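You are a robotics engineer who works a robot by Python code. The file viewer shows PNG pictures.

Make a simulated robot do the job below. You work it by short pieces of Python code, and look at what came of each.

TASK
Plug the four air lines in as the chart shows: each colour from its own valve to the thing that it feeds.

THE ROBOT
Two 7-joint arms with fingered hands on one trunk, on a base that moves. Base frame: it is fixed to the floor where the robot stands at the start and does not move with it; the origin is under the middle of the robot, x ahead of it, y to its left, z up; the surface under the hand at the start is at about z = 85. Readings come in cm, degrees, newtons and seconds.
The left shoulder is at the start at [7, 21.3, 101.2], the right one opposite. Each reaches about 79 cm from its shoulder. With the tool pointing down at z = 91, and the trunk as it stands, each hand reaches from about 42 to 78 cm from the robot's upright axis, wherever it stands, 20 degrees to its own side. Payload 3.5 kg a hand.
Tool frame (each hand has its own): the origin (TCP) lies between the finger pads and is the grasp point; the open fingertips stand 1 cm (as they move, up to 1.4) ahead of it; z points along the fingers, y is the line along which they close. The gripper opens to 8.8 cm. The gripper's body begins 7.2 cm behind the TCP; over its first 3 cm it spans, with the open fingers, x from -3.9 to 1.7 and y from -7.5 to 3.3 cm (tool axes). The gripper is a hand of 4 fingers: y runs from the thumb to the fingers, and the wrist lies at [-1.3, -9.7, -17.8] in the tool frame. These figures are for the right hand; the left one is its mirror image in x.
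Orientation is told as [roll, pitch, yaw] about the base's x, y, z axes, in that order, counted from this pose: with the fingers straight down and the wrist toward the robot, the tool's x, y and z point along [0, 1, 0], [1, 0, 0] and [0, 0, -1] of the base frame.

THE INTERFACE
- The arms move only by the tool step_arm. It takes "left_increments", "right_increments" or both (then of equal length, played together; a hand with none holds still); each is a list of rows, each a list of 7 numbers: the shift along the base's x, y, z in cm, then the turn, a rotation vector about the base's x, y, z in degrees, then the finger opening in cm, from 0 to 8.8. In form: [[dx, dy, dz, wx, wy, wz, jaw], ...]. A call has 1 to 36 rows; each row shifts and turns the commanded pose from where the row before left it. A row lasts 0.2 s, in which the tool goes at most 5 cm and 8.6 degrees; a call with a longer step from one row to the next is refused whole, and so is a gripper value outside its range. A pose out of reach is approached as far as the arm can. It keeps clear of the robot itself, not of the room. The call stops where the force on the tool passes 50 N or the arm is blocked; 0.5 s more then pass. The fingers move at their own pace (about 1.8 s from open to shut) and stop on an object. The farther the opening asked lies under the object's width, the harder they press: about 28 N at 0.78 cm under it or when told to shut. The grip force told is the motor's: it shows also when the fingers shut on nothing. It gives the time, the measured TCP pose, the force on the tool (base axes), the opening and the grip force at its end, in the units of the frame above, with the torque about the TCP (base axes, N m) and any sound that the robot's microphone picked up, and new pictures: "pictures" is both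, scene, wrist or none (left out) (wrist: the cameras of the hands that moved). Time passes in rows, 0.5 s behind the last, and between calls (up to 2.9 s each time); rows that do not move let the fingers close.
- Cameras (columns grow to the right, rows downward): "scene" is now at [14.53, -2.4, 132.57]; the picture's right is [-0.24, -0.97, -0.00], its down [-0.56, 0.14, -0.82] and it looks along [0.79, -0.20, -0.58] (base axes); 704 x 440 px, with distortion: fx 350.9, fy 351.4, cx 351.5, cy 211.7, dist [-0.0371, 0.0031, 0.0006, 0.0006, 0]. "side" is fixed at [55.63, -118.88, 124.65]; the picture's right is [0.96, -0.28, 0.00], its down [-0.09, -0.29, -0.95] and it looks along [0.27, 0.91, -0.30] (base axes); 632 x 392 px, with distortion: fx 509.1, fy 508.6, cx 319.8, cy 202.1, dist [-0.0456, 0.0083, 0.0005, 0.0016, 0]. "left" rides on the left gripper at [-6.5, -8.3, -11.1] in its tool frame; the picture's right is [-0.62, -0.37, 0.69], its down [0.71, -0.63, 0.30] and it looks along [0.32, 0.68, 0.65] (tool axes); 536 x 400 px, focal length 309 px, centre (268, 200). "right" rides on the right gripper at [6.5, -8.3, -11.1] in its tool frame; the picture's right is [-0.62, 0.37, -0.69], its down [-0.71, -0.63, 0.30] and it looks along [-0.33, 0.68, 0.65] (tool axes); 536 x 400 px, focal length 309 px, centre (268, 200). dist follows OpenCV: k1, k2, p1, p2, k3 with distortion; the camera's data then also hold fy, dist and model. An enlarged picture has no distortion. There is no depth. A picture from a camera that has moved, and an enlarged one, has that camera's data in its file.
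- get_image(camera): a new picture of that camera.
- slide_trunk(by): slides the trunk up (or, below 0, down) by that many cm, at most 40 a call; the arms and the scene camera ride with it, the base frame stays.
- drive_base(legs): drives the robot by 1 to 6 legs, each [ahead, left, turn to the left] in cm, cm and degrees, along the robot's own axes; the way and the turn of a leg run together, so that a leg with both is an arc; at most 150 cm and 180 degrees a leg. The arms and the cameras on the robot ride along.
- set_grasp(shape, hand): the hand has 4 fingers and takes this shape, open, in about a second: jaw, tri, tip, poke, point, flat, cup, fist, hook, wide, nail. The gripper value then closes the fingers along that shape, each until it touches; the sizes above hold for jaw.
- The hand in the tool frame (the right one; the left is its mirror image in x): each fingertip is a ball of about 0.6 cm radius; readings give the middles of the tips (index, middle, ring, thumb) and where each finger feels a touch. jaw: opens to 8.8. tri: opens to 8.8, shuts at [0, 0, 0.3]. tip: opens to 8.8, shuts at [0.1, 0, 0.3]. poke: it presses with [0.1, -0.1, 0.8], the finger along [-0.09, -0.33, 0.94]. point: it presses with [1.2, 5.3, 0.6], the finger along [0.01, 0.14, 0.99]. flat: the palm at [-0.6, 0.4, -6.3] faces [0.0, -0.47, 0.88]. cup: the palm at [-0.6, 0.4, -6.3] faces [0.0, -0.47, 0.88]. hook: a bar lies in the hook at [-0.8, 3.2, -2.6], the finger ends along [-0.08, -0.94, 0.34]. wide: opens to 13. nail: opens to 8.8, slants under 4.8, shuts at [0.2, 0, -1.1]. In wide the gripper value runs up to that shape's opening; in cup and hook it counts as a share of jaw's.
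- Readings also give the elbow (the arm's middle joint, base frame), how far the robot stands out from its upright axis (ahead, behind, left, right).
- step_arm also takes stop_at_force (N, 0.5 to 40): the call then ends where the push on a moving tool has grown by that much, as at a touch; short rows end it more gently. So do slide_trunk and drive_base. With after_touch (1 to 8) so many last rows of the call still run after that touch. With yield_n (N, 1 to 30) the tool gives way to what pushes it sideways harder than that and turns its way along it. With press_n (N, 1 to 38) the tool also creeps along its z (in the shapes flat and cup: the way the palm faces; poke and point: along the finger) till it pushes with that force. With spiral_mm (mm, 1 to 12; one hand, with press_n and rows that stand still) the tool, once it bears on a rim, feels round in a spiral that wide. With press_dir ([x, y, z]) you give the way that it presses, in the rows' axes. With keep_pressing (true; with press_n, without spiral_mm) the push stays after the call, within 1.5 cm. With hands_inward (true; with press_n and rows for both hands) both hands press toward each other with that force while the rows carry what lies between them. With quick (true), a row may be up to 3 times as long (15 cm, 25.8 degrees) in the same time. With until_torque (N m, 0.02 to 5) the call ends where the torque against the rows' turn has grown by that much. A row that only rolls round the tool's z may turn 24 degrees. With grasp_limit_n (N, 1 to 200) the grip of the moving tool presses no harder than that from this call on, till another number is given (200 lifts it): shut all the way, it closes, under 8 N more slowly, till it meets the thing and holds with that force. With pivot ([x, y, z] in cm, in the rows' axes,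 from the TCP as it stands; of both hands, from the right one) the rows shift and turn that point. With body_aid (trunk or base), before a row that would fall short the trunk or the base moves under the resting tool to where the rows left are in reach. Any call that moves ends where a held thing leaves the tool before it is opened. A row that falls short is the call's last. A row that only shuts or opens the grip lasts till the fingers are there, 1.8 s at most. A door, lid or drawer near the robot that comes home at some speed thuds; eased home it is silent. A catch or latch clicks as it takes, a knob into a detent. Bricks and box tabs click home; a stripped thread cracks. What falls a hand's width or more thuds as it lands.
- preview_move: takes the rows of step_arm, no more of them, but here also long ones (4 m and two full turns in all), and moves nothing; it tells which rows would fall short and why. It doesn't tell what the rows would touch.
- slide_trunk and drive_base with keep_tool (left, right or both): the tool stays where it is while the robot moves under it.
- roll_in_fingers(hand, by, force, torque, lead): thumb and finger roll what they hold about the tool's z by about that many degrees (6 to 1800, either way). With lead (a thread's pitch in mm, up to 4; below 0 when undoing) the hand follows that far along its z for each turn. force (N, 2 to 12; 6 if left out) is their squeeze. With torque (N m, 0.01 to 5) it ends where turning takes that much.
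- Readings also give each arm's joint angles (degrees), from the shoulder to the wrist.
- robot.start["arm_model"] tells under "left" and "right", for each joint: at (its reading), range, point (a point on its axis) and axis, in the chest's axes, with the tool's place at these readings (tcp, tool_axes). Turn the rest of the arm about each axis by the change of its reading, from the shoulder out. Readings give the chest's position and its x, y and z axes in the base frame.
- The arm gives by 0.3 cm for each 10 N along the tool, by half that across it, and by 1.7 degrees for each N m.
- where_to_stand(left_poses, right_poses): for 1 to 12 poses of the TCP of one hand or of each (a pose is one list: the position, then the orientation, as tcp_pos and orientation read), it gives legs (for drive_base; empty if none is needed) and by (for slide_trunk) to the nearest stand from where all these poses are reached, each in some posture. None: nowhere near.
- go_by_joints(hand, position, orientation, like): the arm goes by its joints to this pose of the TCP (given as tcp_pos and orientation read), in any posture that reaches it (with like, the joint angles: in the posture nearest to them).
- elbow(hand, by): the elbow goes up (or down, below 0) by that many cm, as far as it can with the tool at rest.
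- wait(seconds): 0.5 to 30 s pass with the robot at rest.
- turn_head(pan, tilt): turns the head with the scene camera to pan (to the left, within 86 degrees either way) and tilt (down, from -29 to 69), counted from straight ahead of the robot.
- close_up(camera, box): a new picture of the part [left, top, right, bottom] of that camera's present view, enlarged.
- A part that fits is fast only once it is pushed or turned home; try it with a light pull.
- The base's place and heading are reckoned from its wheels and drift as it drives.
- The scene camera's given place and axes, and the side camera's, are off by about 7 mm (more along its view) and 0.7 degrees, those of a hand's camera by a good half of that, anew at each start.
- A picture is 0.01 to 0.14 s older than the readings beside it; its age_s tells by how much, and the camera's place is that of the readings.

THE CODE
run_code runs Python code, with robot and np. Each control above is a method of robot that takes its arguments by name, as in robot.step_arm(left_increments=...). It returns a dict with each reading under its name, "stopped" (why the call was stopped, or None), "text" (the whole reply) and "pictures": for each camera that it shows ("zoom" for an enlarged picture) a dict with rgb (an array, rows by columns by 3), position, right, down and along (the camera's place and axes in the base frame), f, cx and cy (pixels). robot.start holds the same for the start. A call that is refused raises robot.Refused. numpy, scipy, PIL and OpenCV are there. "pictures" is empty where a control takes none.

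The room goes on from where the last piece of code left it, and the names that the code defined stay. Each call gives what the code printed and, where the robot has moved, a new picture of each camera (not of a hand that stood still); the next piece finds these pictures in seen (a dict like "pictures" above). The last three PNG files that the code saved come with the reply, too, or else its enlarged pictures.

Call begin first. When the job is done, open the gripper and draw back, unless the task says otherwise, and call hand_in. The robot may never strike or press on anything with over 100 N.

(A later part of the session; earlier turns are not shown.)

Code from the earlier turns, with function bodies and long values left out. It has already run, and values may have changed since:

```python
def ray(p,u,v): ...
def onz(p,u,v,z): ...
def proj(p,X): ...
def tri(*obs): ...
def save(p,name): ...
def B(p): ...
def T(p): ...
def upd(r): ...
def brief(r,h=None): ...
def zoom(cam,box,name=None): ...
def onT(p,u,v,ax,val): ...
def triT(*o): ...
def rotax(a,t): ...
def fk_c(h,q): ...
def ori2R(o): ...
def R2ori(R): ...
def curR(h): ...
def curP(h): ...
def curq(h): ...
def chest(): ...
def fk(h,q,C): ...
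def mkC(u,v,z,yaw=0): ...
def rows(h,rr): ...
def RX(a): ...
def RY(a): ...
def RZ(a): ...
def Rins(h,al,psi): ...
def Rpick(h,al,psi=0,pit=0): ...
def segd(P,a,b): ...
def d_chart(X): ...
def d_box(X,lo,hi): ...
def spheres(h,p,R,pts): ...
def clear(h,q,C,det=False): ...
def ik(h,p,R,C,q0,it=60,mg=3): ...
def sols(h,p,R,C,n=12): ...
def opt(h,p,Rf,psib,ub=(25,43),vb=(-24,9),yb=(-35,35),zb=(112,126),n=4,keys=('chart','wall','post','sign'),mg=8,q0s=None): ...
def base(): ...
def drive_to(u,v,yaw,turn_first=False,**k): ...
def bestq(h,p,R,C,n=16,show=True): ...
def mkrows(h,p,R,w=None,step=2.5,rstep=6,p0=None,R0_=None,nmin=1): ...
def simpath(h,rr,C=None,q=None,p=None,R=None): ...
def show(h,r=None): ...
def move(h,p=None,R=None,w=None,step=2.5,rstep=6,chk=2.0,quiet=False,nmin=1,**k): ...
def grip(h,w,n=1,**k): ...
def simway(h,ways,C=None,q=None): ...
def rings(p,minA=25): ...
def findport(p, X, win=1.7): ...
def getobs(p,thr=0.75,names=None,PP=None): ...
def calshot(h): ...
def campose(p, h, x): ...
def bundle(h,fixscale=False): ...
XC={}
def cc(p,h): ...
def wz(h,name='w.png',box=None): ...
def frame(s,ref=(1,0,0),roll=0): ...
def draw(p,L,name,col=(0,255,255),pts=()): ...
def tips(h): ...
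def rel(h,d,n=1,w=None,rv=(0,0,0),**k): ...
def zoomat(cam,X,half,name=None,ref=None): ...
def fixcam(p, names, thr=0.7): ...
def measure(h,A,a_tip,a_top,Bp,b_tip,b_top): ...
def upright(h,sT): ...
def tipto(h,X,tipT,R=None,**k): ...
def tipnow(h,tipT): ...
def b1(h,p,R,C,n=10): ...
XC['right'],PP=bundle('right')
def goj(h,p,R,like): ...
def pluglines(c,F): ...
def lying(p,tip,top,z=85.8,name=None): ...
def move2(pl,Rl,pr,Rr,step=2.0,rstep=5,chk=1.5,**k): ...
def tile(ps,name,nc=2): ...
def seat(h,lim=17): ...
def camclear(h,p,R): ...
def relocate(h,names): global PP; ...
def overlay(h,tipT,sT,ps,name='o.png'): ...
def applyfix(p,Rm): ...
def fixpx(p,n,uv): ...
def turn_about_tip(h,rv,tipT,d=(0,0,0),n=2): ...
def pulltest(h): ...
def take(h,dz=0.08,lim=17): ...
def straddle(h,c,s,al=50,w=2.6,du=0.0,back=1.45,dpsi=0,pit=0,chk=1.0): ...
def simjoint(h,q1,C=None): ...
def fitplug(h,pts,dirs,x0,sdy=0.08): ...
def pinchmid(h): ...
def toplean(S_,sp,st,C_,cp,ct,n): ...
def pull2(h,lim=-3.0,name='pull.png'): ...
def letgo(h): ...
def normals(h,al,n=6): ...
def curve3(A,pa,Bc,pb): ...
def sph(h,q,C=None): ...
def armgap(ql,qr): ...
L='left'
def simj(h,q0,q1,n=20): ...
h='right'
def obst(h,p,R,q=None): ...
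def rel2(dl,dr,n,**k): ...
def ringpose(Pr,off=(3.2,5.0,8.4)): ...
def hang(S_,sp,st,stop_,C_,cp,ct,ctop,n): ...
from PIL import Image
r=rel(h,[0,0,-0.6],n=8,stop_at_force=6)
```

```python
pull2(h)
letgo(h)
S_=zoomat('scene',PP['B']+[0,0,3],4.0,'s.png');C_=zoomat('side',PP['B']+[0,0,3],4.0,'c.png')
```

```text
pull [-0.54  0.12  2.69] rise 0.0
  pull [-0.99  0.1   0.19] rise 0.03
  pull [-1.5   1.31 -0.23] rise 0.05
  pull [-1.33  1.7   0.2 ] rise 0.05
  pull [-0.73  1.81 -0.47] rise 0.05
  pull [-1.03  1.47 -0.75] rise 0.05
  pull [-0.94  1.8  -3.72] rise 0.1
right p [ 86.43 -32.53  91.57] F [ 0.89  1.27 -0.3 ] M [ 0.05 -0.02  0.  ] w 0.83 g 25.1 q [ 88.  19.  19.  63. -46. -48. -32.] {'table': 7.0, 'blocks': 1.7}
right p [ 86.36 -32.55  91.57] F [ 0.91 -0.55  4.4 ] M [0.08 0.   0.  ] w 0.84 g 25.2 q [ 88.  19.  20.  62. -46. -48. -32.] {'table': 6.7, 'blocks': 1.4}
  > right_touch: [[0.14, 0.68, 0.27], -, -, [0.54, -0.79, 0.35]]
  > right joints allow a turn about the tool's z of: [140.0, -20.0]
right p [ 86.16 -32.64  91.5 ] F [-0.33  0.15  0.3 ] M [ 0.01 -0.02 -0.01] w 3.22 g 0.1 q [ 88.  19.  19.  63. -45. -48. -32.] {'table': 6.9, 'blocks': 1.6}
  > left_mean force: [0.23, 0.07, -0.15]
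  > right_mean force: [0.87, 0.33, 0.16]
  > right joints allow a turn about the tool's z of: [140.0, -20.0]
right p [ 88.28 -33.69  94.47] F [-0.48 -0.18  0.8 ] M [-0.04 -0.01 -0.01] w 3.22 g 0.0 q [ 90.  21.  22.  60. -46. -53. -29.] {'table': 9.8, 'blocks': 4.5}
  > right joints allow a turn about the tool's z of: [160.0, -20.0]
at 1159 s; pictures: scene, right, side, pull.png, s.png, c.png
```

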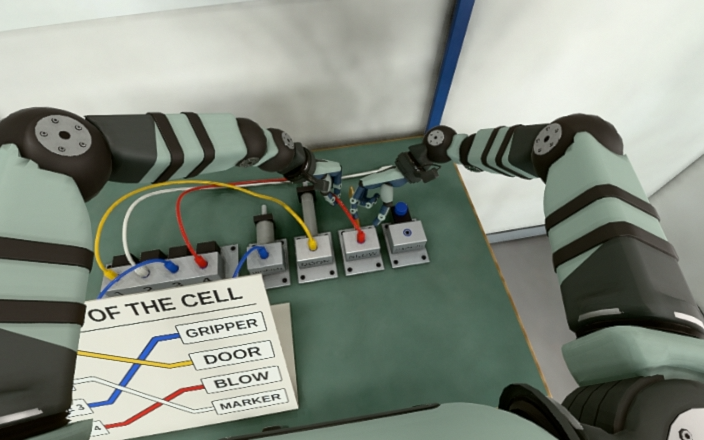

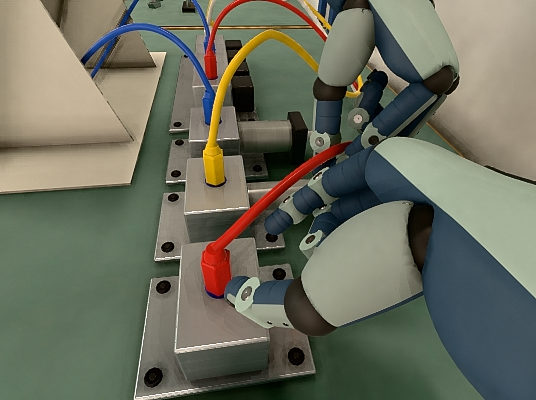

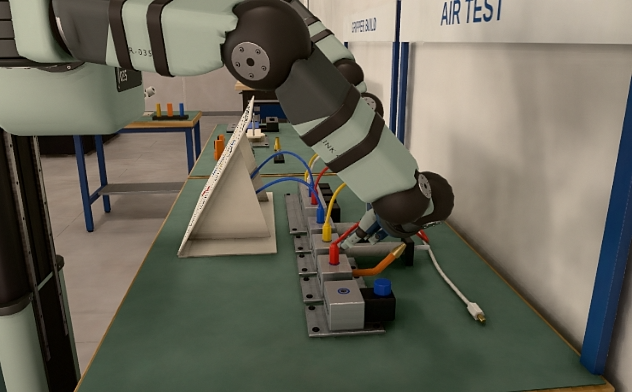

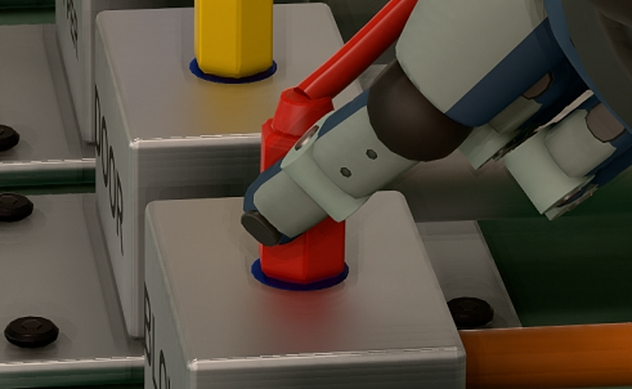

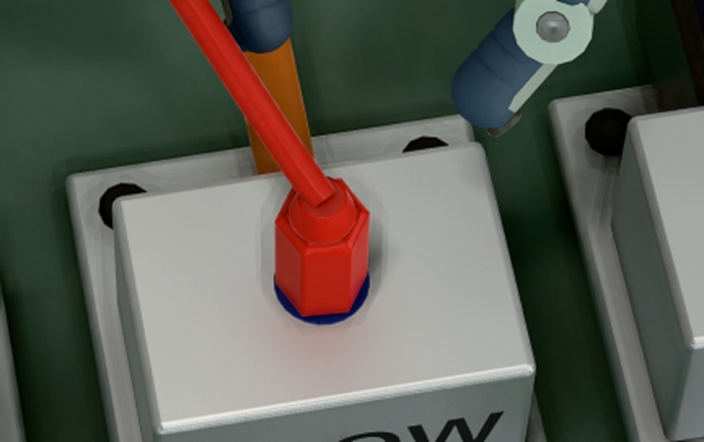

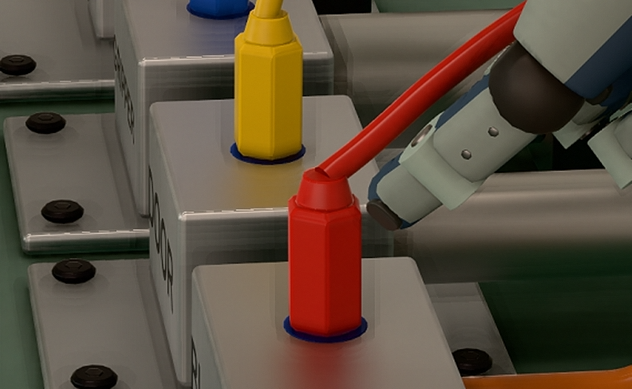

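```python
move(h,curP(h)+[0.8,-5,2.5],step=0.8,stop_at_force=4)
move(h,[90,-46,106],Rins(h,40,40),step=1.5,rstep=4,stop_at_force=5)
S_=zoomat('scene',[98,-28,90],14,'s.png');C_=zoomat('side',[98,-28,90],12,'c.png')
```

```text
right p [ 89.28 -38.81  97.09] F [ 0.28  0.15 -0.3 ] M [ 0.01  0.03 -0.02] w 3.22 g 0.1 q [ 91.  27.  24.  57. -47. -62. -27.] {'blocks': 7.0}
  > right joints allow a turn about the tool's z of: [170.0, -10.0]
right p [ 89.83 -45.82 105.84] F [-0.12  0.69  0.  ] M [ 0.01  0.01 -0.02] w 3.22 g 0.0 q [121.  35.   2.  83. -43. -44. -27.] {}
  > right joints allow a turn about the tool's z of: [170.0, -40.0]
at 1167 s; pictures: scene, right, side, s.png, c.png
```

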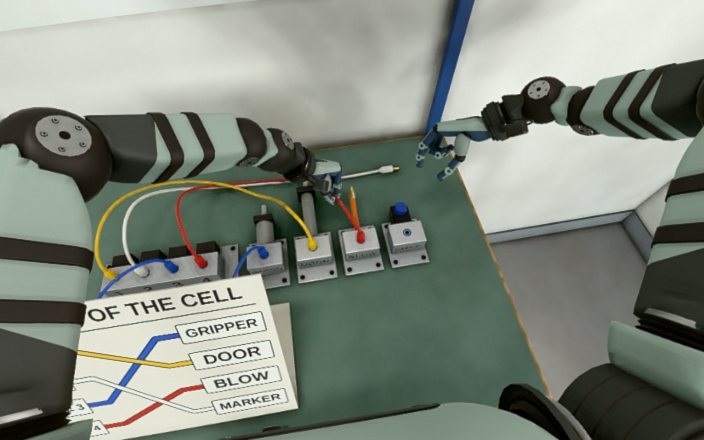

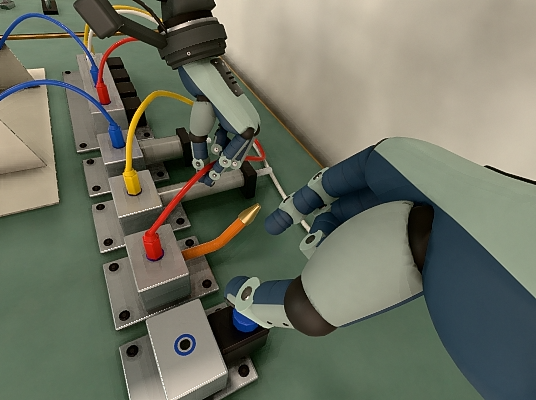

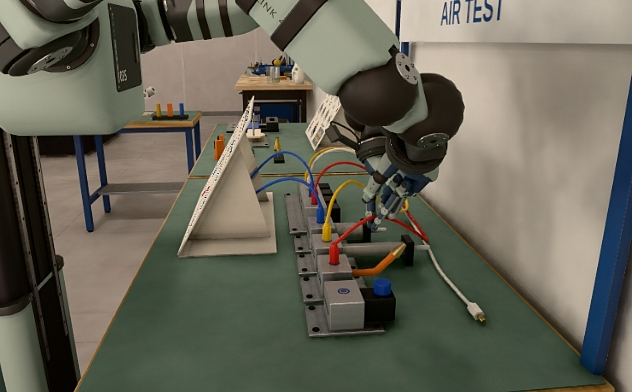

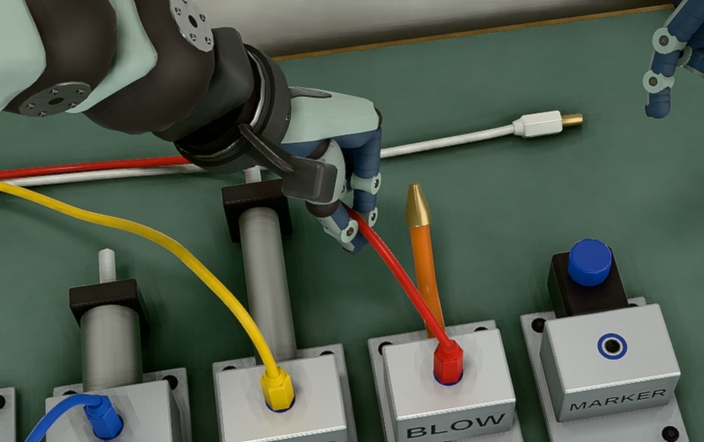

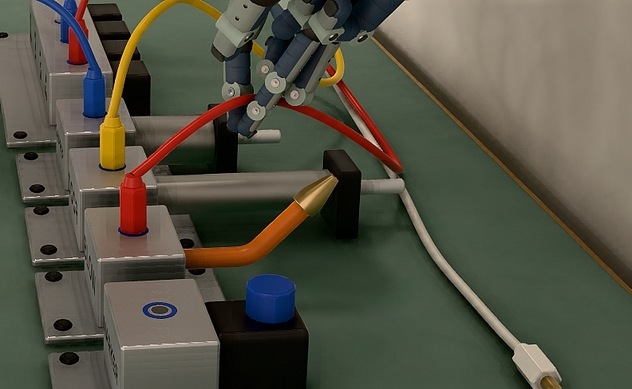

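```python
r=grip(L,1.5,3);r=grip(L,3.5,3);show(L,r)
move(L,curP(L)-3*curR(L)[:,2]+[0,0,1.5],step=0.6,stop_at_force=3)
move(L,curP(L)-3*curR(L)[:,2]+[0,0,4],step=1,stop_at_force=3)
S_=zoomat('scene',[98,-28,90],14,'s.png');C_=zoomat('side',[98,-28,90],12,'c.png')
```

```text
left p [ 93.28 -28.31  95.19] F [-0.15 -0.33  0.2 ] M [-0.    0.01  0.  ] w 3.52 g 0.0 q [103.   6.  43.  78.  14. -14. -38.] {'chart': 10.5, 'table': 11.5, 'blocks': 6.9}
  > left_mean force: [-0.2, -0.04, -0.22]
  > right_mean force: [0.0, -0.15, 0.08]
  > left joints allow a turn about the tool's z of: [60.0, -70.0]
left p [ 94.39 -27.96  99.32] F [ 0.43 -0.13  0.1 ] M [-0.01 -0.02  0.03] w 3.52 g 0.1 q [108.   7.  44.  79.  16. -19. -36.] {'blocks': 11.4}
  > left joints allow a turn about the tool's z of: [60.0, -70.0]
left p [ 95.31 -27.62 106.12] F [ 0.03  0.41 -0.1 ] M [ 0.02  0.   -0.01] w 3.52 g 0.2 q [116.   8.  45.  79.  18. -26. -34.] {}
  > left joints allow a turn about the tool's z of: [60.0, -70.0]
at 1175 s; pictures: scene, left, side, s.png, c.png
```

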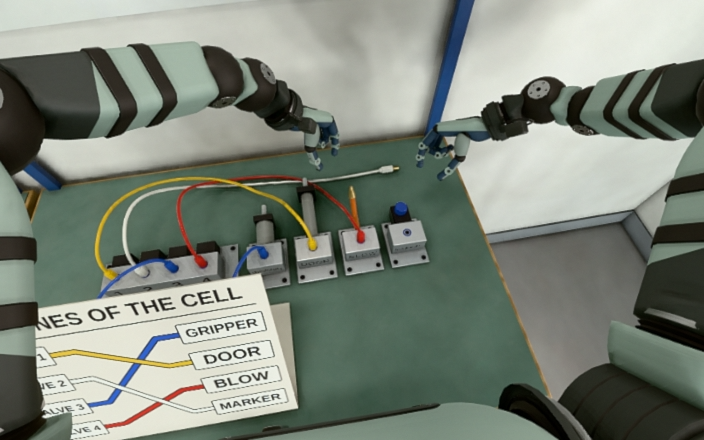

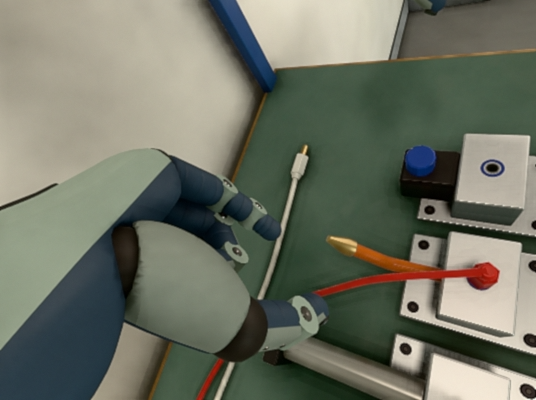

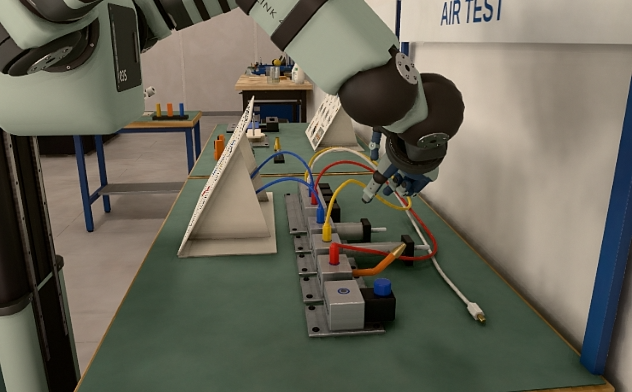

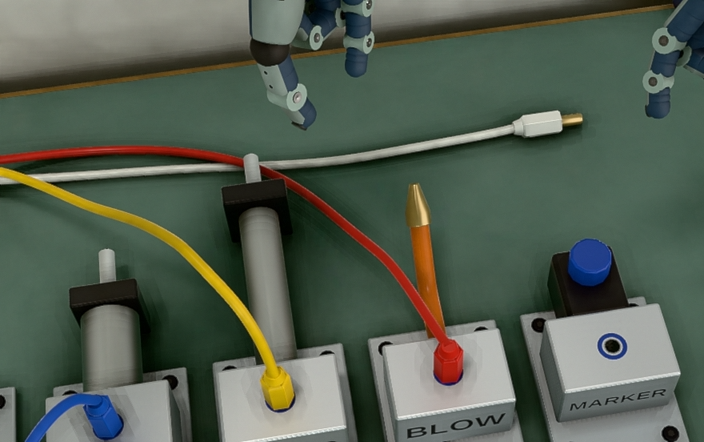

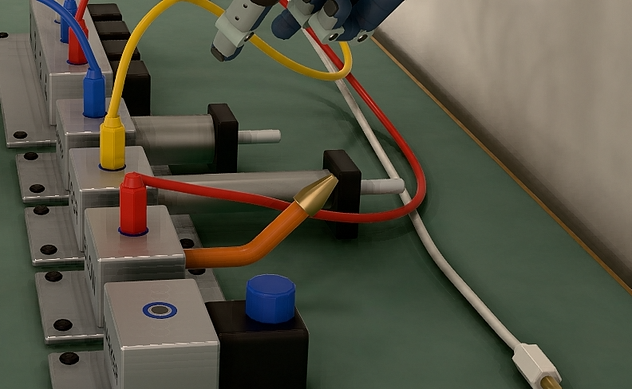

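```python
import os,glob,time
print(sorted([(round(os.path.getmtime(f)-time.time()),f) for f in glob.glob('*.png')]))
for k,p in robot.start['pictures'].items(): print(k,p['rgb'].shape)
a=robot.start['pictures']['side']['rgb'];b=robot.start['pictures']['scene']['rgb']
Image.fromarray(a[150:392,300:632]).resize((996,726),Image.BICUBIC).save('st_side.png')
Image.fromarray(b).save('st_scene.png')
zoomat('left',PP['B']+[1,0,3],3.0,'lz.png')
```

```text
[(-6512, 'tri.png'), (-6507, 'nail.png'), (-6502, 'tip.png'), (-6236, 'za.png'), (-6234, 'zb.png'), (-6233, 'zc.png'), (-6122, 'zsd.png'), (-6121, 'zf.png'), (-5957, 'o1.png'), (-5956, 'o2.png'), (-5956, 'o3.png'), (-5677, 'or.png'), (-5426, 't.png'), (-5041, 'wl0.png'), (-4754, 'w1.png'), (-4554, 'wl.png'), (-4200, 'a.png'), (-4197, 'b.png'), (-4021, 'ol.png'), (-3981, 'wr.png'), (-3089, 'o.png'), (-2714, 'w0.png'), (-1661, 'c0.png'), (-1116, 'cb.png'), (-1080, 'l.png'), (-1054, 's0.png'), (-936, 'c1.png'), (-932, 'c2.png'), (-382, 'r.png'), (-168, 'w.png'), (-140, 'pull.png'), (-66, 's.png'), (-64, 'c.png')]
scene (440, 704, 3)
right (400, 536, 3)
left (400, 536, 3)
side (392, 632, 3)
at 1175 s; pictures: st_side.png, st_scene.png, lz.png
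```

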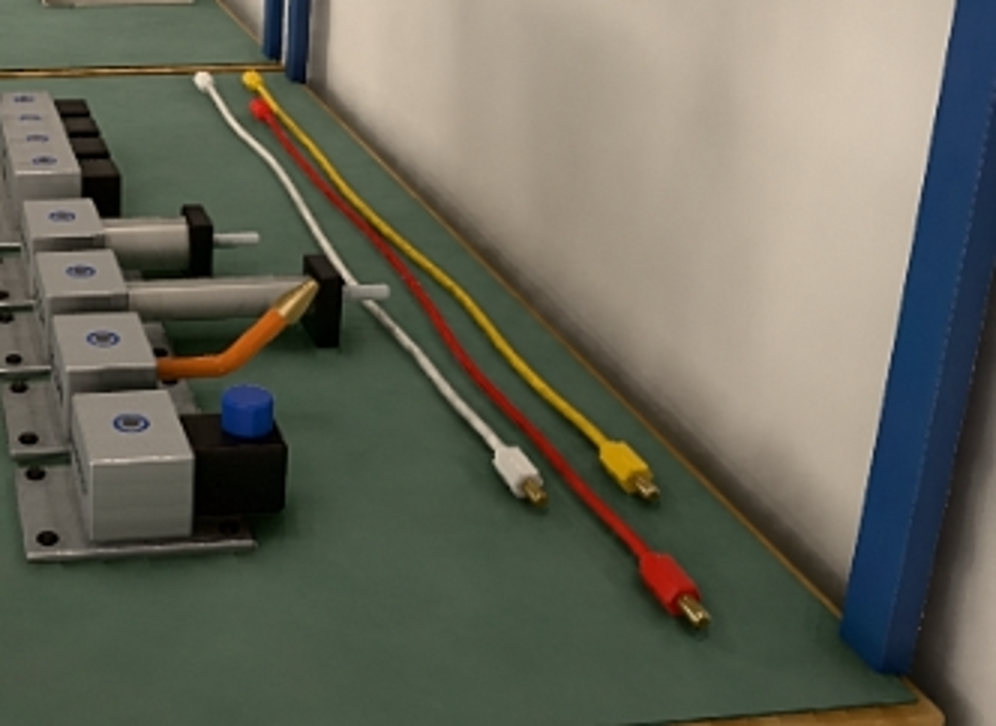

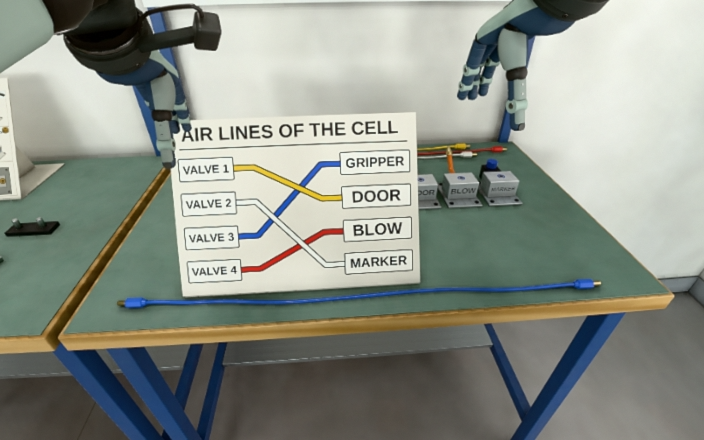

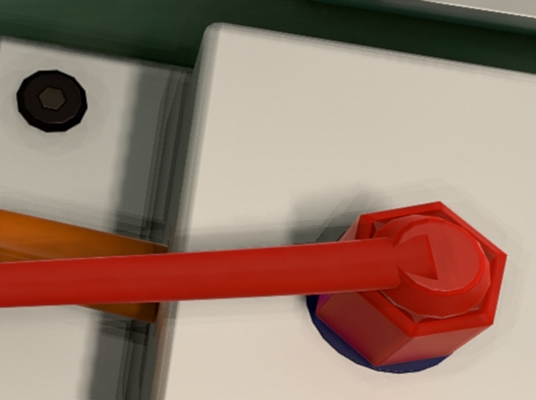

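```python
from PIL import ImageDraw
def mont(names,out,w=500):
    ims=[]
    for n in names:
        im=Image.open(n).convert('RGB');im=im.resize((w,int(im.height*w/im.width)));ImageDraw.Draw(im).text((5,5),n,fill=(255,0,255));ims.append(im)
    H=max(i.height for i in ims);M_=Image.new('RGB',(3*w,H*((len(ims)+2)//3)))
    for k,i in enumerate(ims): M_.paste(i,((k%3)*w,(k//3)*H))
    M_.save(out)
mont(['a.png','b.png','ol.png','wr.png','o.png','w0.png'],'m1.png')
mont(['c0.png','cb.png','l.png','s0.png','c1.png','c2.png'],'m2.png')
```

```text
at 1175 s; pictures: m1.png, m2.png
```

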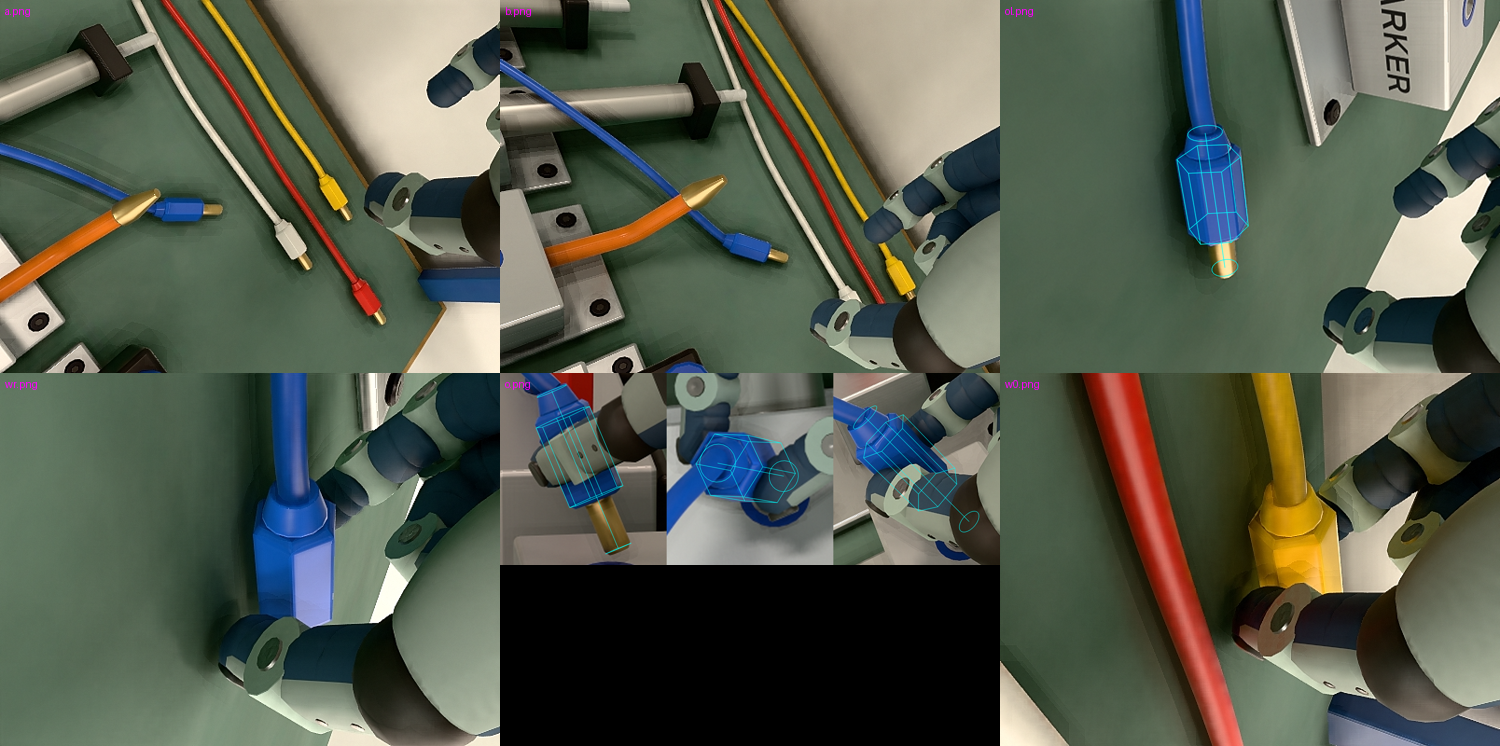

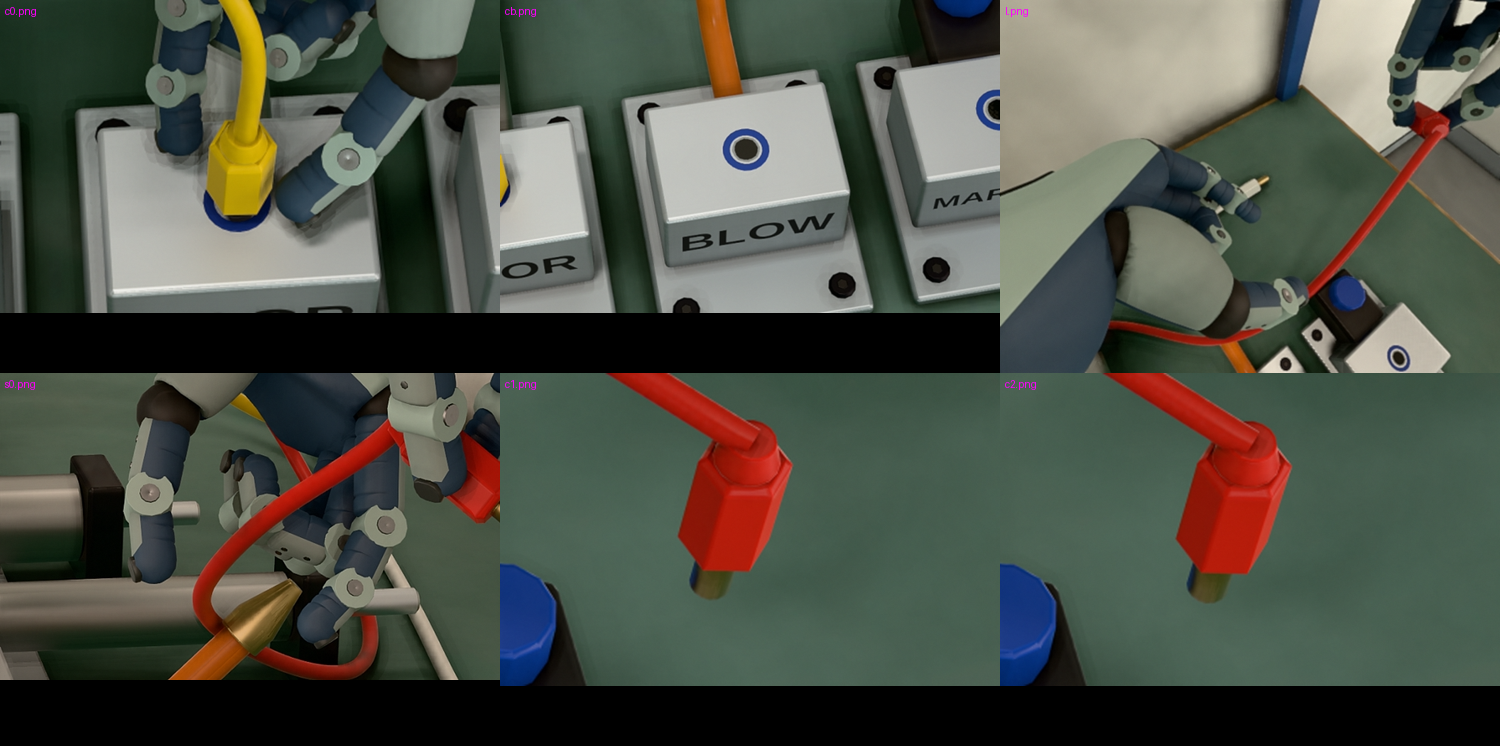

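```python
print(PP)
S_=zoom('scene',[80,130,420,342],'s.png')
C_=zoom('side',[290,130,500,330],'c.png')
Lz=zoom('left',[130,120,400,400],'l.png')
```

```text
{'V1': array([85.92, 17.36, 90.1 ]), 'V2': array([85.92, 11.53, 90.1 ]), 'V3': array([85.91,  5.7 , 90.1 ]), 'V4': array([85.91, -0.12, 90.1 ]), 'G': array([ 85.89, -12.44,  90.1 ]), 'D': array([ 85.88, -22.45,  90.1 ]), 'B': array([ 85.87, -32.48,  90.1 ]), 'M': array([ 85.86, -42.48,  90.1 ])}
at 1175 s; pictures: s.png, c.png, l.png
```

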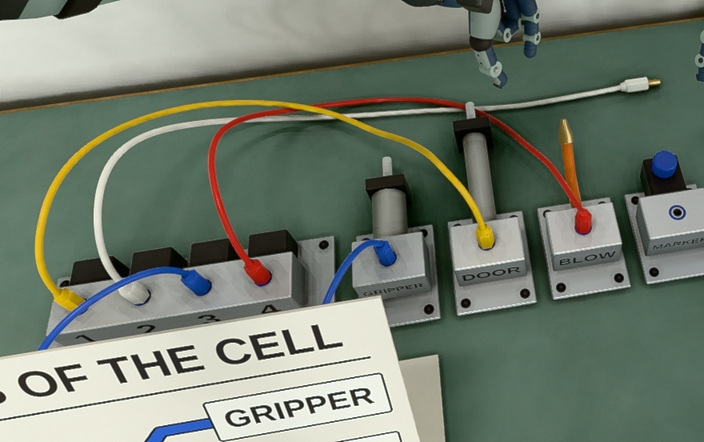

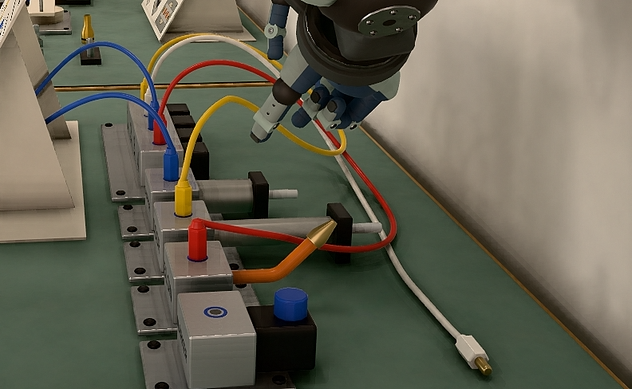

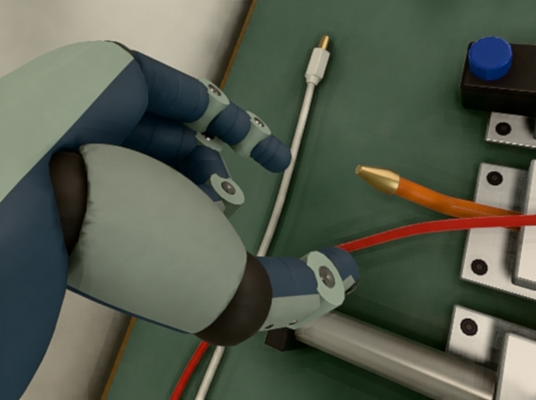

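```python
ps=robot.start['pictures']['side']
try: ps=applyfix(ps)
except Exception as e: print('nofix',e)
pts=[(204,78),(230,120),(270,160),(310,225),(350,285),(400,335),(450,400),(497,447),(515,470),(540,500)]
X=np.array([onT(ps,300+u/3,150+v/3,2,85.4) for u,v in pts]);print(X, np.linalg.norm(np.diff(X,axis=0),axis=1).cumsum())
print('white now')
for u,v in[(300,118),(350,114),(420,111),(470,108),(520,104),(570,97),(621,87),(635,84),(661,81)]: print((u,v),onT(S_,u,v,2,85.35))
print('red')
Xr=curve3(S_,[(575,205),(545,163),(520,139),(495,120),(460,106),(420,100),(370,101),(320,107),(270,113),(235,121),(213,150),(218,205),(235,245)],C_,[(205,223),(250,233),(300,242),(340,248),(375,246),(393,232),(385,208),(365,180),(345,152),(315,115),(285,88),(250,68),(215,62),(180,75),(163,100),(160,125)])
print('yellow')
Xy=curve3(S_,[(480,220),(465,190),(445,167),(420,147),(385,133),(340,117),(300,107),(250,102)],C_,[(184,182),(188,150),(200,118),(228,99),(255,108),(290,135),(320,152),(341,148),(343,130),(330,105)])
```

```text
nofix applyfix() missing 1 required positional argument: 'Rm'
[[106.69  39.4   85.4 ]
 [105.98  24.22  85.4 ]
 [106.7   12.04  85.4 ]
 [105.8   -3.79  85.4 ]
 [105.34 -15.46  85.4 ]
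 [106.05 -23.71  85.4 ]
 [105.99 -32.65  85.4 ]
 [106.53 -38.27  85.4 ]
 [106.51 -40.75  85.4 ]
 [106.57 -43.79  85.4 ]] [15.2  27.39 43.25 54.94 63.21 72.16 77.8  80.28 83.32]
white now
(300, 118) [109.07  -1.39  85.35]
(350, 114) [108.66  -7.39  85.35]
(420, 111) [107.67 -15.85  85.35]
(470, 108) [107.09 -21.93  85.35]
(520, 104) [106.66 -28.07  85.35]
(570, 97) [106.69 -34.33  85.35]
(621, 87) [107.16 -40.89  85.35]
(635, 84) [107.33 -42.72  85.35]
(661, 81) [107.24 -46.05  85.35]
red
(575, 205) [ 87.54 -31.44  92.68] 0.02
(545, 163) [ 94.71 -29.43  90.03] 0.01
(520, 139) [ 99.64 -27.25  88.1 ] 0.03
(495, 120) [103.65 -24.74  86.81] 0.04
(460, 106) [107.04 -20.79  86.02] 0.04
(420, 100) [108.45 -16.1   86.49] 0.0
(370, 101) [107.6  -10.52  88.45] 0.11
(320, 107) [109.75  -3.97  85.98] 0.08
(270, 113) [112.04   3.    83.34] 0.04
(235, 121) [102.61   2.35  94.47] 0.0
(213, 150) [96.53  2.59 98.12] 0.03
(218, 205) [90.05  1.51 98.29] 0.01
(235, 245) [87.15  0.81 95.64] 0.03
yellow
(480, 220) [ 86.46 -21.89  94.54] 0.01
(465, 190) [ 87.65 -21.04  98.56] 0.01
(445, 167) [ 89.59 -19.54  99.94] 0.0
(420, 147) [ 92.56 -17.34  99.42] 0.01
(385, 133) [ 98.1  -13.28  94.84] 0.01
(340, 117) [104.32  -7.56  90.59] 0.01
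(300, 107) [107.19  -2.8   89.73] 0.0
(250, 102) [108.89   2.91  89.77] 0.01
at 1175 s; pictures: none, as the robot has not moved
```

```python
c=np.array([107.3,-43.9,85.8]);s=np.array([0,-1.,0])
for al in (50,56,62):
  for pit in (0,8,15):
    R=Rpick(h,al,0,pit);g=c-1.6*s;g[2]=85.7
    q,e=ik(h,g,R,chest(),curq(h))
    print(al,pit,obst(h,g,R),np.round(q),{k:v[0] for k,v in clear(h,q,chest(),True).items() if v[0]<6})
```

```text
50 0 {'e': 0, 'nozzle': (0.3, 16), 'knob': (6.9, 14), 'cyl': (3.3, 15), 'blk': (6.5, 10), 'table': (2.0, 20)} [ 63. -20. -42.  11.  27. -35.   7.] {'table': 2.0, 'wall': 4.7, 'blocks': 2.9}
50 8 {'e': np.float64(0.5), 'nozzle': (-0.5, 15), 'knob': (7.5, 14), 'cyl': (4.2, 15), 'blk': (7.7, 15), 'table': (1.7, 20)} [ 68. -20. -59.  16.  -0. -41.  28.] {'table': 1.7, 'wall': 4.4, 'blocks': 3.3}
50 15 {'e': np.float64(4.6), 'nozzle': (-1.6, 15), 'knob': (7.6, 14), 'cyl': (5.4, 15), 'blk': (7.6, 15), 'table': (1.8, 20)} [ 66. -14. -53.   5.   0. -51.  19.] {'table': 1.8, 'wall': 5.0, 'blocks': 3.4}
56 0 {'e': 0, 'nozzle': (-0.3, 15), 'knob': (6.7, 14), 'cyl': (4.1, 15), 'blk': (7.4, 15), 'table': (2.2, 20)} [ 72. -19. -12.  23.  36. -17. -11.] {'table': 2.2, 'wall': 4.7, 'blocks': 3.0}
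56 8 {'e': 0, 'nozzle': (-0.4, 15), 'knob': (8.1, 14), 'cyl': (4.2, 15), 'blk': (8.5, 15), 'table': (1.8, 20)} [ 68. -17. -48.  11.   5. -42.  20.] {'table': 1.8, 'wall': 4.0, 'blocks': 4.3}
56 15 {'e': np.float64(1.9), 'nozzle': (-0.8, 15), 'knob': (8.1, 14), 'cyl': (5.4, 15), 'blk': (8.5, 15), 'table': (1.8, 20)} [ 67. -14. -46.   5.   0. -49.  17.] {'table': 1.8, 'wall': 4.7, 'blocks': 4.5}
62 0 {'e': 0, 'nozzle': (-1.3, 15), 'knob': (6.6, 14), 'cyl': (5.1, 15), 'blk': (7.7, 15), 'table': (2.4, 20)} [ 80. -17.  -5.  35.  31. -10.  -9.] {'table': 2.4, 'wall': 4.7, 'blocks': 3.5}
62 8 {'e': 0, 'nozzle': (-0.6, 15), 'knob': (8.0, 14), 'cyl': (5.3, 15), 'blk': (9.1, 15), 'table': (1.9, 20)} [ 72. -16. -19.  15.  23. -33.  -6.] {'table': 1.9, 'wall': 3.9, 'blocks': 5.0}
62 15 {'e': np.float64(1.2), 'nozzle': (-0.8, 15), 'knob': (7.8, 14), 'cyl': (6.4, 15), 'blk': (9.0, 15), 'table': (1.2, 20)} [ 68. -12. -39.   5.   0. -48.  15.] {'table': 1.2, 'wall': 4.8, 'blocks': 5.1}
at 1175 s; pictures: none, as the robot has not moved
```

```python
q0=np.array([80,-17,-5,35,31,-10,-9.])
for (u,v) in[(107.3,-43.9),(107.3,-47),(109,-46.5),(110.5,-46),(104,-47),(101,-46)]:
  for psi in (-30,-15,0,15,30,45):
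    out=[]
    for al in (50,62,75,90):
        s=RZ(psi)@np.array([0,-1.,0]);R=Rpick(h,al,psi,7);g=np.array([u,v,85.7])-1.6*s
        o=obst(h,g,R,q0);q,e=ik(h,g,R,chest(),q0)
        out.append(f"a{al}: e{o['e']} nz{o['nozzle'][0]} kn{o['knob'][0]} cy{o['cyl'][0]} w{clear(h,q,chest(),True)['wall'][0]}")
    print((u,v),psi,' | '.join(out))
```

```text
(107.3, -43.9) -30 a50: e9.5 nz0.9 kn6.3 cy6.9 w7.4 | a62: e4.7 nz2.6 kn7.3 cy5.5 w6.2 | a75: e1.9 nz4.6 kn8.3 cy7.0 w4.9 | a90: e0 nz6.0 kn8.2 cy9.9 w4.0
(107.3, -43.9) -15 a50: e7.7 nz-0.7 kn6.7 cy5.4 w5.9 | a62: e2.5 nz1.3 kn8.0 cy4.6 w4.7 | a75: e0 nz2.9 kn8.7 cy6.8 w3.5 | a90: e0 nz4.1 kn7.9 cy10.4 w3.9
(107.3, -43.9) 0 a50: e0.3 nz0.2 kn7.7 cy3.6 w4.3 | a62: e0 nz-0.8 kn7.8 cy5.3 w4.0 | a75: e0 nz0.7 kn7.8 cy8.2 w4.0 | a90: e0 nz3.6 kn7.8 cy11.7 w4.0
(107.3, -43.9) 15 a50: e0 nz-1.9 kn6.0 cy6.1 w5.4 | a62: e0 nz-0.6 kn6.4 cy8.0 w5.0 | a75: e0 nz1.5 kn6.6 cy10.7 w4.6 | a90: e0 nz4.7 kn7.1 cy13.8 w4.2
(107.3, -43.9) 30 a50: e0 nz1.2 kn2.7 cy9.5 w6.6 | a62: e0 nz2.7 kn3.0 cy11.1 w6.1 | a75: e0 nz4.4 kn3.9 cy13.4 w5.4 | a90: e0 nz6.9 kn5.6 cy16.3 w4.6
(107.3, -43.9) 45 a50: e0 nz3.8 kn-1.1 cy12.6 w7.9 | a62: e0 nz5.7 kn0.1 cy13.6 w7.2 | a75: e0 nz7.7 kn2.4 cy14.7 w6.2 | a90: e0 nz9.5 kn5.2 cy16.1 w5.1
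(107.3, -47) -30 a50: e6.4 nz0.7 kn6.5 cy7.0 w7.1 | a62: e3.6 nz2.4 kn7.5 cy7.0 w5.8 | a75: e1.6 nz4.8 kn8.4 cy9.2 w4.6 | a90: e0 nz6.7 kn8.5 cy12.2 w4.0
(107.3, -47) -15 a50: e4.3 nz-0.6 kn6.7 cy6.4 w5.5 | a62: e1.4 nz0.8 kn7.8 cy6.8 w4.4 | a75: e0 nz3.0 kn8.5 cy9.3 w3.5 | a90: e0 nz5.4 kn8.4 cy12.8 w3.9
(107.3, -47) 0 a50: e0 nz-1.2 kn7.0 cy6.2 w4.1 | a62: e0 nz-0.9 kn7.3 cy8.0 w4.0 | a75: e0 nz2.0 kn7.6 cy10.7 w4.0 | a90: e0 nz5.5 kn8.0 cy14.2 w4.0
(107.3, -47) 15 a50: e0 nz0.0 kn3.8 cy9.1 w5.4 | a62: e0 nz1.6 kn4.0 cy10.9 w5.0 | a75: e0 nz3.8 kn4.8 cy13.3 w4.6 | a90: e0 nz7.1 kn6.2 cy16.4 w4.2
(107.3, -47) 30 a50: e0 nz3.9 kn-0.3 cy12.6 w6.6 | a62: e0 nz5.2 kn0.8 cy14.0 w6.1 | a75: e0 nz7.0 kn2.8 cy16.2 w5.4 | a90: e0 nz9.5 kn5.5 cy19.0 w4.6
(107.3, -47) 45 a50: e0 nz6.8 kn-2.5 cy15.7 w7.9 | a62: e0 nz8.6 kn-0.2 cy16.6 w7.1 | a75: e0 nz10.4 kn2.7 cy17.7 w6.2 | a90: e0.2 nz12.2 kn5.9 cy19.0 w5.2
(109, -46.5) -30 a50: e7.8 nz1.0 kn7.0 cy7.2 w6.7 | a62: e5.0 nz2.8 kn8.0 cy7.0 w5.4 | a75: e3.0 nz5.1 kn8.8 cy9.3 w4.2 | a90: e0.7 nz7.2 kn9.2 cy12.1 w3.1
(109, -46.5) -15 a50: e5.5 nz-0.3 kn7.2 cy6.8 w5.0 | a62: e2.8 nz1.1 kn8.3 cy6.8 w3.9 | a75: e1.4 nz3.5 kn9.1 cy9.2 w3.0 | a90: e0 nz6.1 kn9.7 cy12.4 w2.2
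(109, -46.5) 0 a50: e2.6 nz-1.3 kn7.6 cy6.3 w3.6 | a62: e0.3 nz-0.1 kn8.6 cy7.5 w2.6 | a75: e0 nz2.4 kn9.1 cy10.2 w2.3 | a90: e0 nz5.7 kn9.3 cy13.8 w2.3
(109, -46.5) 15 a50: e0 nz-0.6 kn5.1 cy8.6 w3.7 | a62: e0 nz0.6 kn5.3 cy10.2 w3.3 | a75: e0 nz3.3 kn6.0 cy12.5 w2.9 | a90: e0 nz6.8 kn7.4 cy15.8 w2.5
(109, -46.5) 30 a50: e0 nz3.1 kn0.8 cy12.1 w4.9 | a62: e0 nz4.3 kn1.8 cy13.5 w4.4 | a75: e0 nz6.1 kn3.8 cy15.7 w3.7 | a90: e0.5 nz8.9 kn6.1 cy18.3 w3.4
(109, -46.5) 45 a50: e0 nz6.6 kn-2.7 cy15.3 w6.2 | a62: e0 nz8.2 kn0.1 cy16.5 w5.4 | a75: e0 nz9.5 kn3.2 cy17.7 w4.5 | a90: e1.6 nz11.5 kn5.9 cy18.3 w5.1
(110.5, -46) -30 a50: e9.0 nz1.3 kn7.4 cy7.4 w6.3 | a62: e6.1 nz3.0 kn8.4 cy7.1 w5.1 | a75: e4.2 nz5.3 kn9.2 cy9.3 w3.8 | a90: e2.2 nz7.6 kn9.8 cy12.1 w2.6
(110.5, -46) -15 a50: e6.6 nz-0.0 kn7.6 cy7.0 w4.6 | a62: e4.0 nz1.4 kn8.7 cy6.8 w3.6 | a75: e2.7 nz3.7 kn9.5 cy9.2 w2.6 | a90: e1.5 nz6.3 kn10.0 cy12.3 w1.9
(110.5, -46) 0 a50: e3.7 nz-1.1 kn7.9 cy6.8 w3.2 | a62: e1.9 nz0.0 kn8.9 cy7.5 w2.4 | a75: e1.3 nz2.7 kn9.6 cy10.1 w1.9 | a90: e1.0 nz5.6 kn9.8 cy13.5 w1.9
(110.5, -46) 15 a50: e0 nz-0.5 kn6.4 cy7.9 w2.2 | a62: e0 nz0.3 kn6.6 cy9.4 w1.8 | a75: e0.1 nz3.1 kn7.2 cy11.9 w1.5 | a90: e1.2 nz6.5 kn7.8 cy15.3 w2.4
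(110.5, -46) 30 a50: e0 nz2.4 kn2.0 cy11.6 w3.4 | a62: e0 nz3.4 kn3.0 cy13.0 w2.9 | a75: e0 nz5.5 kn4.8 cy14.9 w2.2 | a90: e2.0 nz8.5 kn6.5 cy17.7 w3.1
(110.5, -46) 45 a50: e0 nz6.5 kn-1.5 cy14.8 w4.7 | a62: e0 nz7.4 kn0.9 cy16.5 w4.0 | a75: e0 nz8.8 kn3.9 cy17.7 w3.0 | a90: e2.9 nz10.9 kn6.2 cy17.9 w4.4
(104, -47) -30 a50: e3.7 nz0.3 kn5.3 cy7.4 w8.4 | a62: e1.0 nz1.2 kn5.8 cy6.6 w7.4 | a75: e0 nz3.0 kn6.6 cy8.7 w6.5 | a90: e0 nz4.6 kn5.8 cy12.1 w7.3
(104, -47) -15 a50: e0.2 nz-0.5 kn6.0 cy4.5 w6.4 | a62: e0 nz-1.1 kn5.9 cy6.5 w6.5 | a75: e0 nz1.1 kn5.7 cy9.4 w6.8 | a90: e0 nz4.3 kn5.7 cy13.0 w7.2
(104, -47) 0 a50: e0 nz-2.1 kn4.2 cy6.5 w7.4 | a62: e0 nz-0.2 kn4.5 cy8.5 w7.3 | a75: e0 nz2.1 kn5.0 cy11.4 w7.3 | a90: e0 nz5.5 kn5.8 cy14.8 w7.3
(104, -47) 15 a50: e0 nz1.3 kn2.4 cy9.1 w8.7 | a62: e0 nz3.0 kn3.0 cy10.9 w8.3 | a75: e0 nz5.1 kn3.5 cy13.5 w7.9 | a90: e0 nz7.7 kn4.8 cy16.9 w7.5
(104, -47) 30 a50: e0 nz4.9 kn0.4 cy12.6 w9.9 | a62: e0 nz6.6 kn0.8 cy14.0 w9.4 | a75: e0 nz8.2 kn2.2 cy16.2 w8.7 | a90: e0 nz10.4 kn4.5 cy18.9 w7.9
(104, -47) 45 a50: e0 nz6.9 kn-0.4 cy15.5 w11.2 | a62: e0 nz8.3 kn0.9 cy16.3 w10.4 | a75: e0 nz9.9 kn2.7 cy17.3 w9.5 | a90: e0 nz11.6 kn5.3 cy18.4 w8.4
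(101, -46) -30 a50: e1.4 nz-0.2 kn4.3 cy6.3 w9.4 | a62: e0 nz0.3 kn4.6 cy5.0 w8.9 | a75: e0 nz0.9 kn4.2 cy7.9 w9.5 | a90: e0 nz3.2 kn3.4 cy11.4 w10.3
(101, -46) -15 a50: e0 nz-1.5 kn3.7 cy4.0 w9.3 | a62: e0 nz-0.9 kn3.5 cy6.2 w9.5 | a75: e0 nz0.9 kn3.3 cy9.2 w9.8 | a90: e0 nz4.0 kn3.2 cy12.8 w10.2
(101, -46) 0 a50: e0 nz-0.0 kn2.3 cy5.5 w10.4 | a62: e0 nz1.4 kn2.4 cy7.6 w10.3 | a75: e0 nz3.4 kn2.6 cy10.5 w10.3 | a90: e0 nz5.9 kn3.0 cy14.1 w10.3
(101, -46) 15 a50: e0 nz2.4 kn0.7 cy8.1 w11.7 | a62: e0 nz4.3 kn1.4 cy9.9 w11.3 | a75: e0 nz6.1 kn2.3 cy12.6 w10.9 | a90: e0 nz8.4 kn3.1 cy16.0 w10.5
(101, -46) 30 a50: e0 nz4.7 kn-0.5 cy11.7 w12.9 | a62: e0 nz6.2 kn0.8 cy13.1 w12.4 | a75: e0 nz8.0 kn2.4 cy15.3 w11.7 | a90: e0 nz10.0 kn3.6 cy17.7 w10.9
(101, -46) 45 a50: e0 nz6.2 kn-0.9 cy14.6 w14.2 | a62: e0 nz7.0 kn0.8 cy15.3 w13.5 | a75: e0 nz8.1 kn2.7 cy16.2 w12.5 | a90: e0 nz9.5 kn4.2 cy17.3 w11.4
at 1175 s; pictures: none, as the robot has not moved
```

```python
zoomat('side',PP['G']+[0,0,5],6.0,'c.png');zoomat('scene',PP['G']+[0,-3,4],6.0,'s.png');zoomat('right',PP['G']+[0,0,4],7.0,'r.png')
```

```text
at 1175 s; pictures: c.png, s.png, r.png
```

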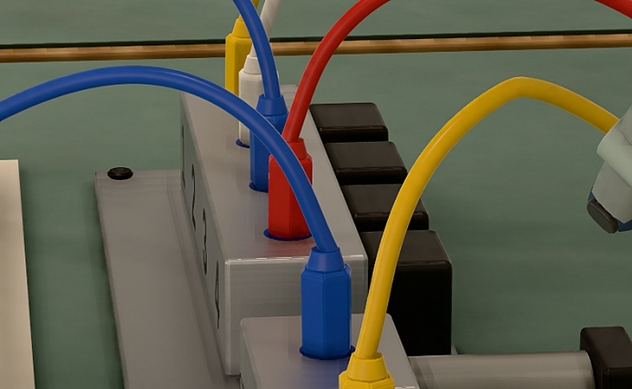

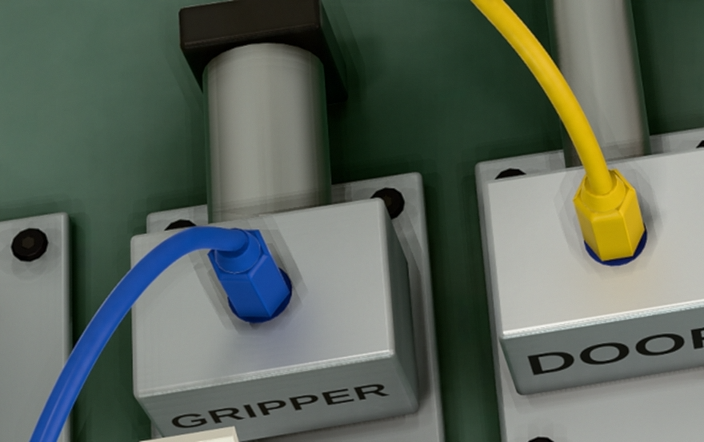

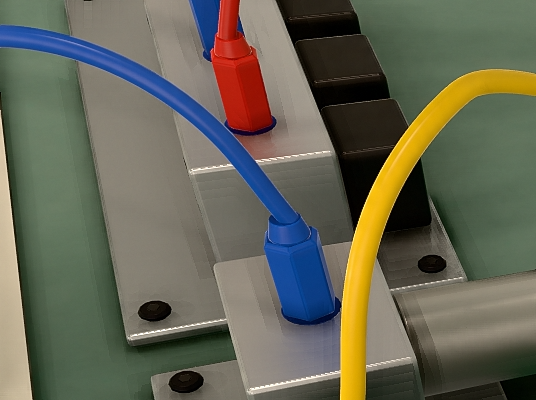

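```python
move(L,[88,-18,112],step=2,stop_at_force=5)
c=np.array([107.3,-43.9,85.8]);s=np.array([0,-1.,0])
R=Rpick(h,84,0,7);g=c-1.6*s
rr=mkrows(h,[g[0]-0.5,g[1],93],R,None,2,4);q,e,wo=simpath(h,rr);print(q,e,wo,armgap(curq(L),q))
q2,e=ik(h,np.array([g[0],g[1],85.8]),R,chest(),q);print(q2,e,obst(h,[g[0],g[1],85.8],R,q))
print(XC)
```

```text
left p [ 87.89 -17.95 112.04] F [ 1.11  0.6  -0.5 ] M [ 0.04  0.02 -0.01] w 3.52 g 0.1 q [134.  29.  43. 108.  22. -23. -36.] {}
  > left joints allow a turn about the tool's z of: [130.0, -110.0]
[102.22  -5.54   0.91  57.74   6.75 -14.49  -1.68] 0 {'chart': (25.1, 7), 'table': (9.6, 20), 'wall': (4.5, 18), 'blocks': (11.2, 19), 'sign': (13.8, 11), 'post': (10.8, 18)} (15.3, (np.int64(20), np.int64(10)))
[ 86.56  -5.57  -0.53  40.05   6.89 -16.57  -2.02] 0 {'e': 0, 'nozzle': (2.5, 15), 'knob': (7.8, 14), 'cyl': (10.3, 15), 'blk': (11.2, 15), 'table': (2.4, 20)}
{'left': array([-0.17, -0.36,  0.63, -0.38, -0.14,  0.13]), 'right': array([-0.21,  0.29,  0.39,  0.03, -0.36,  0.59])}
at 1181 s; pictures: scene, left, side
```

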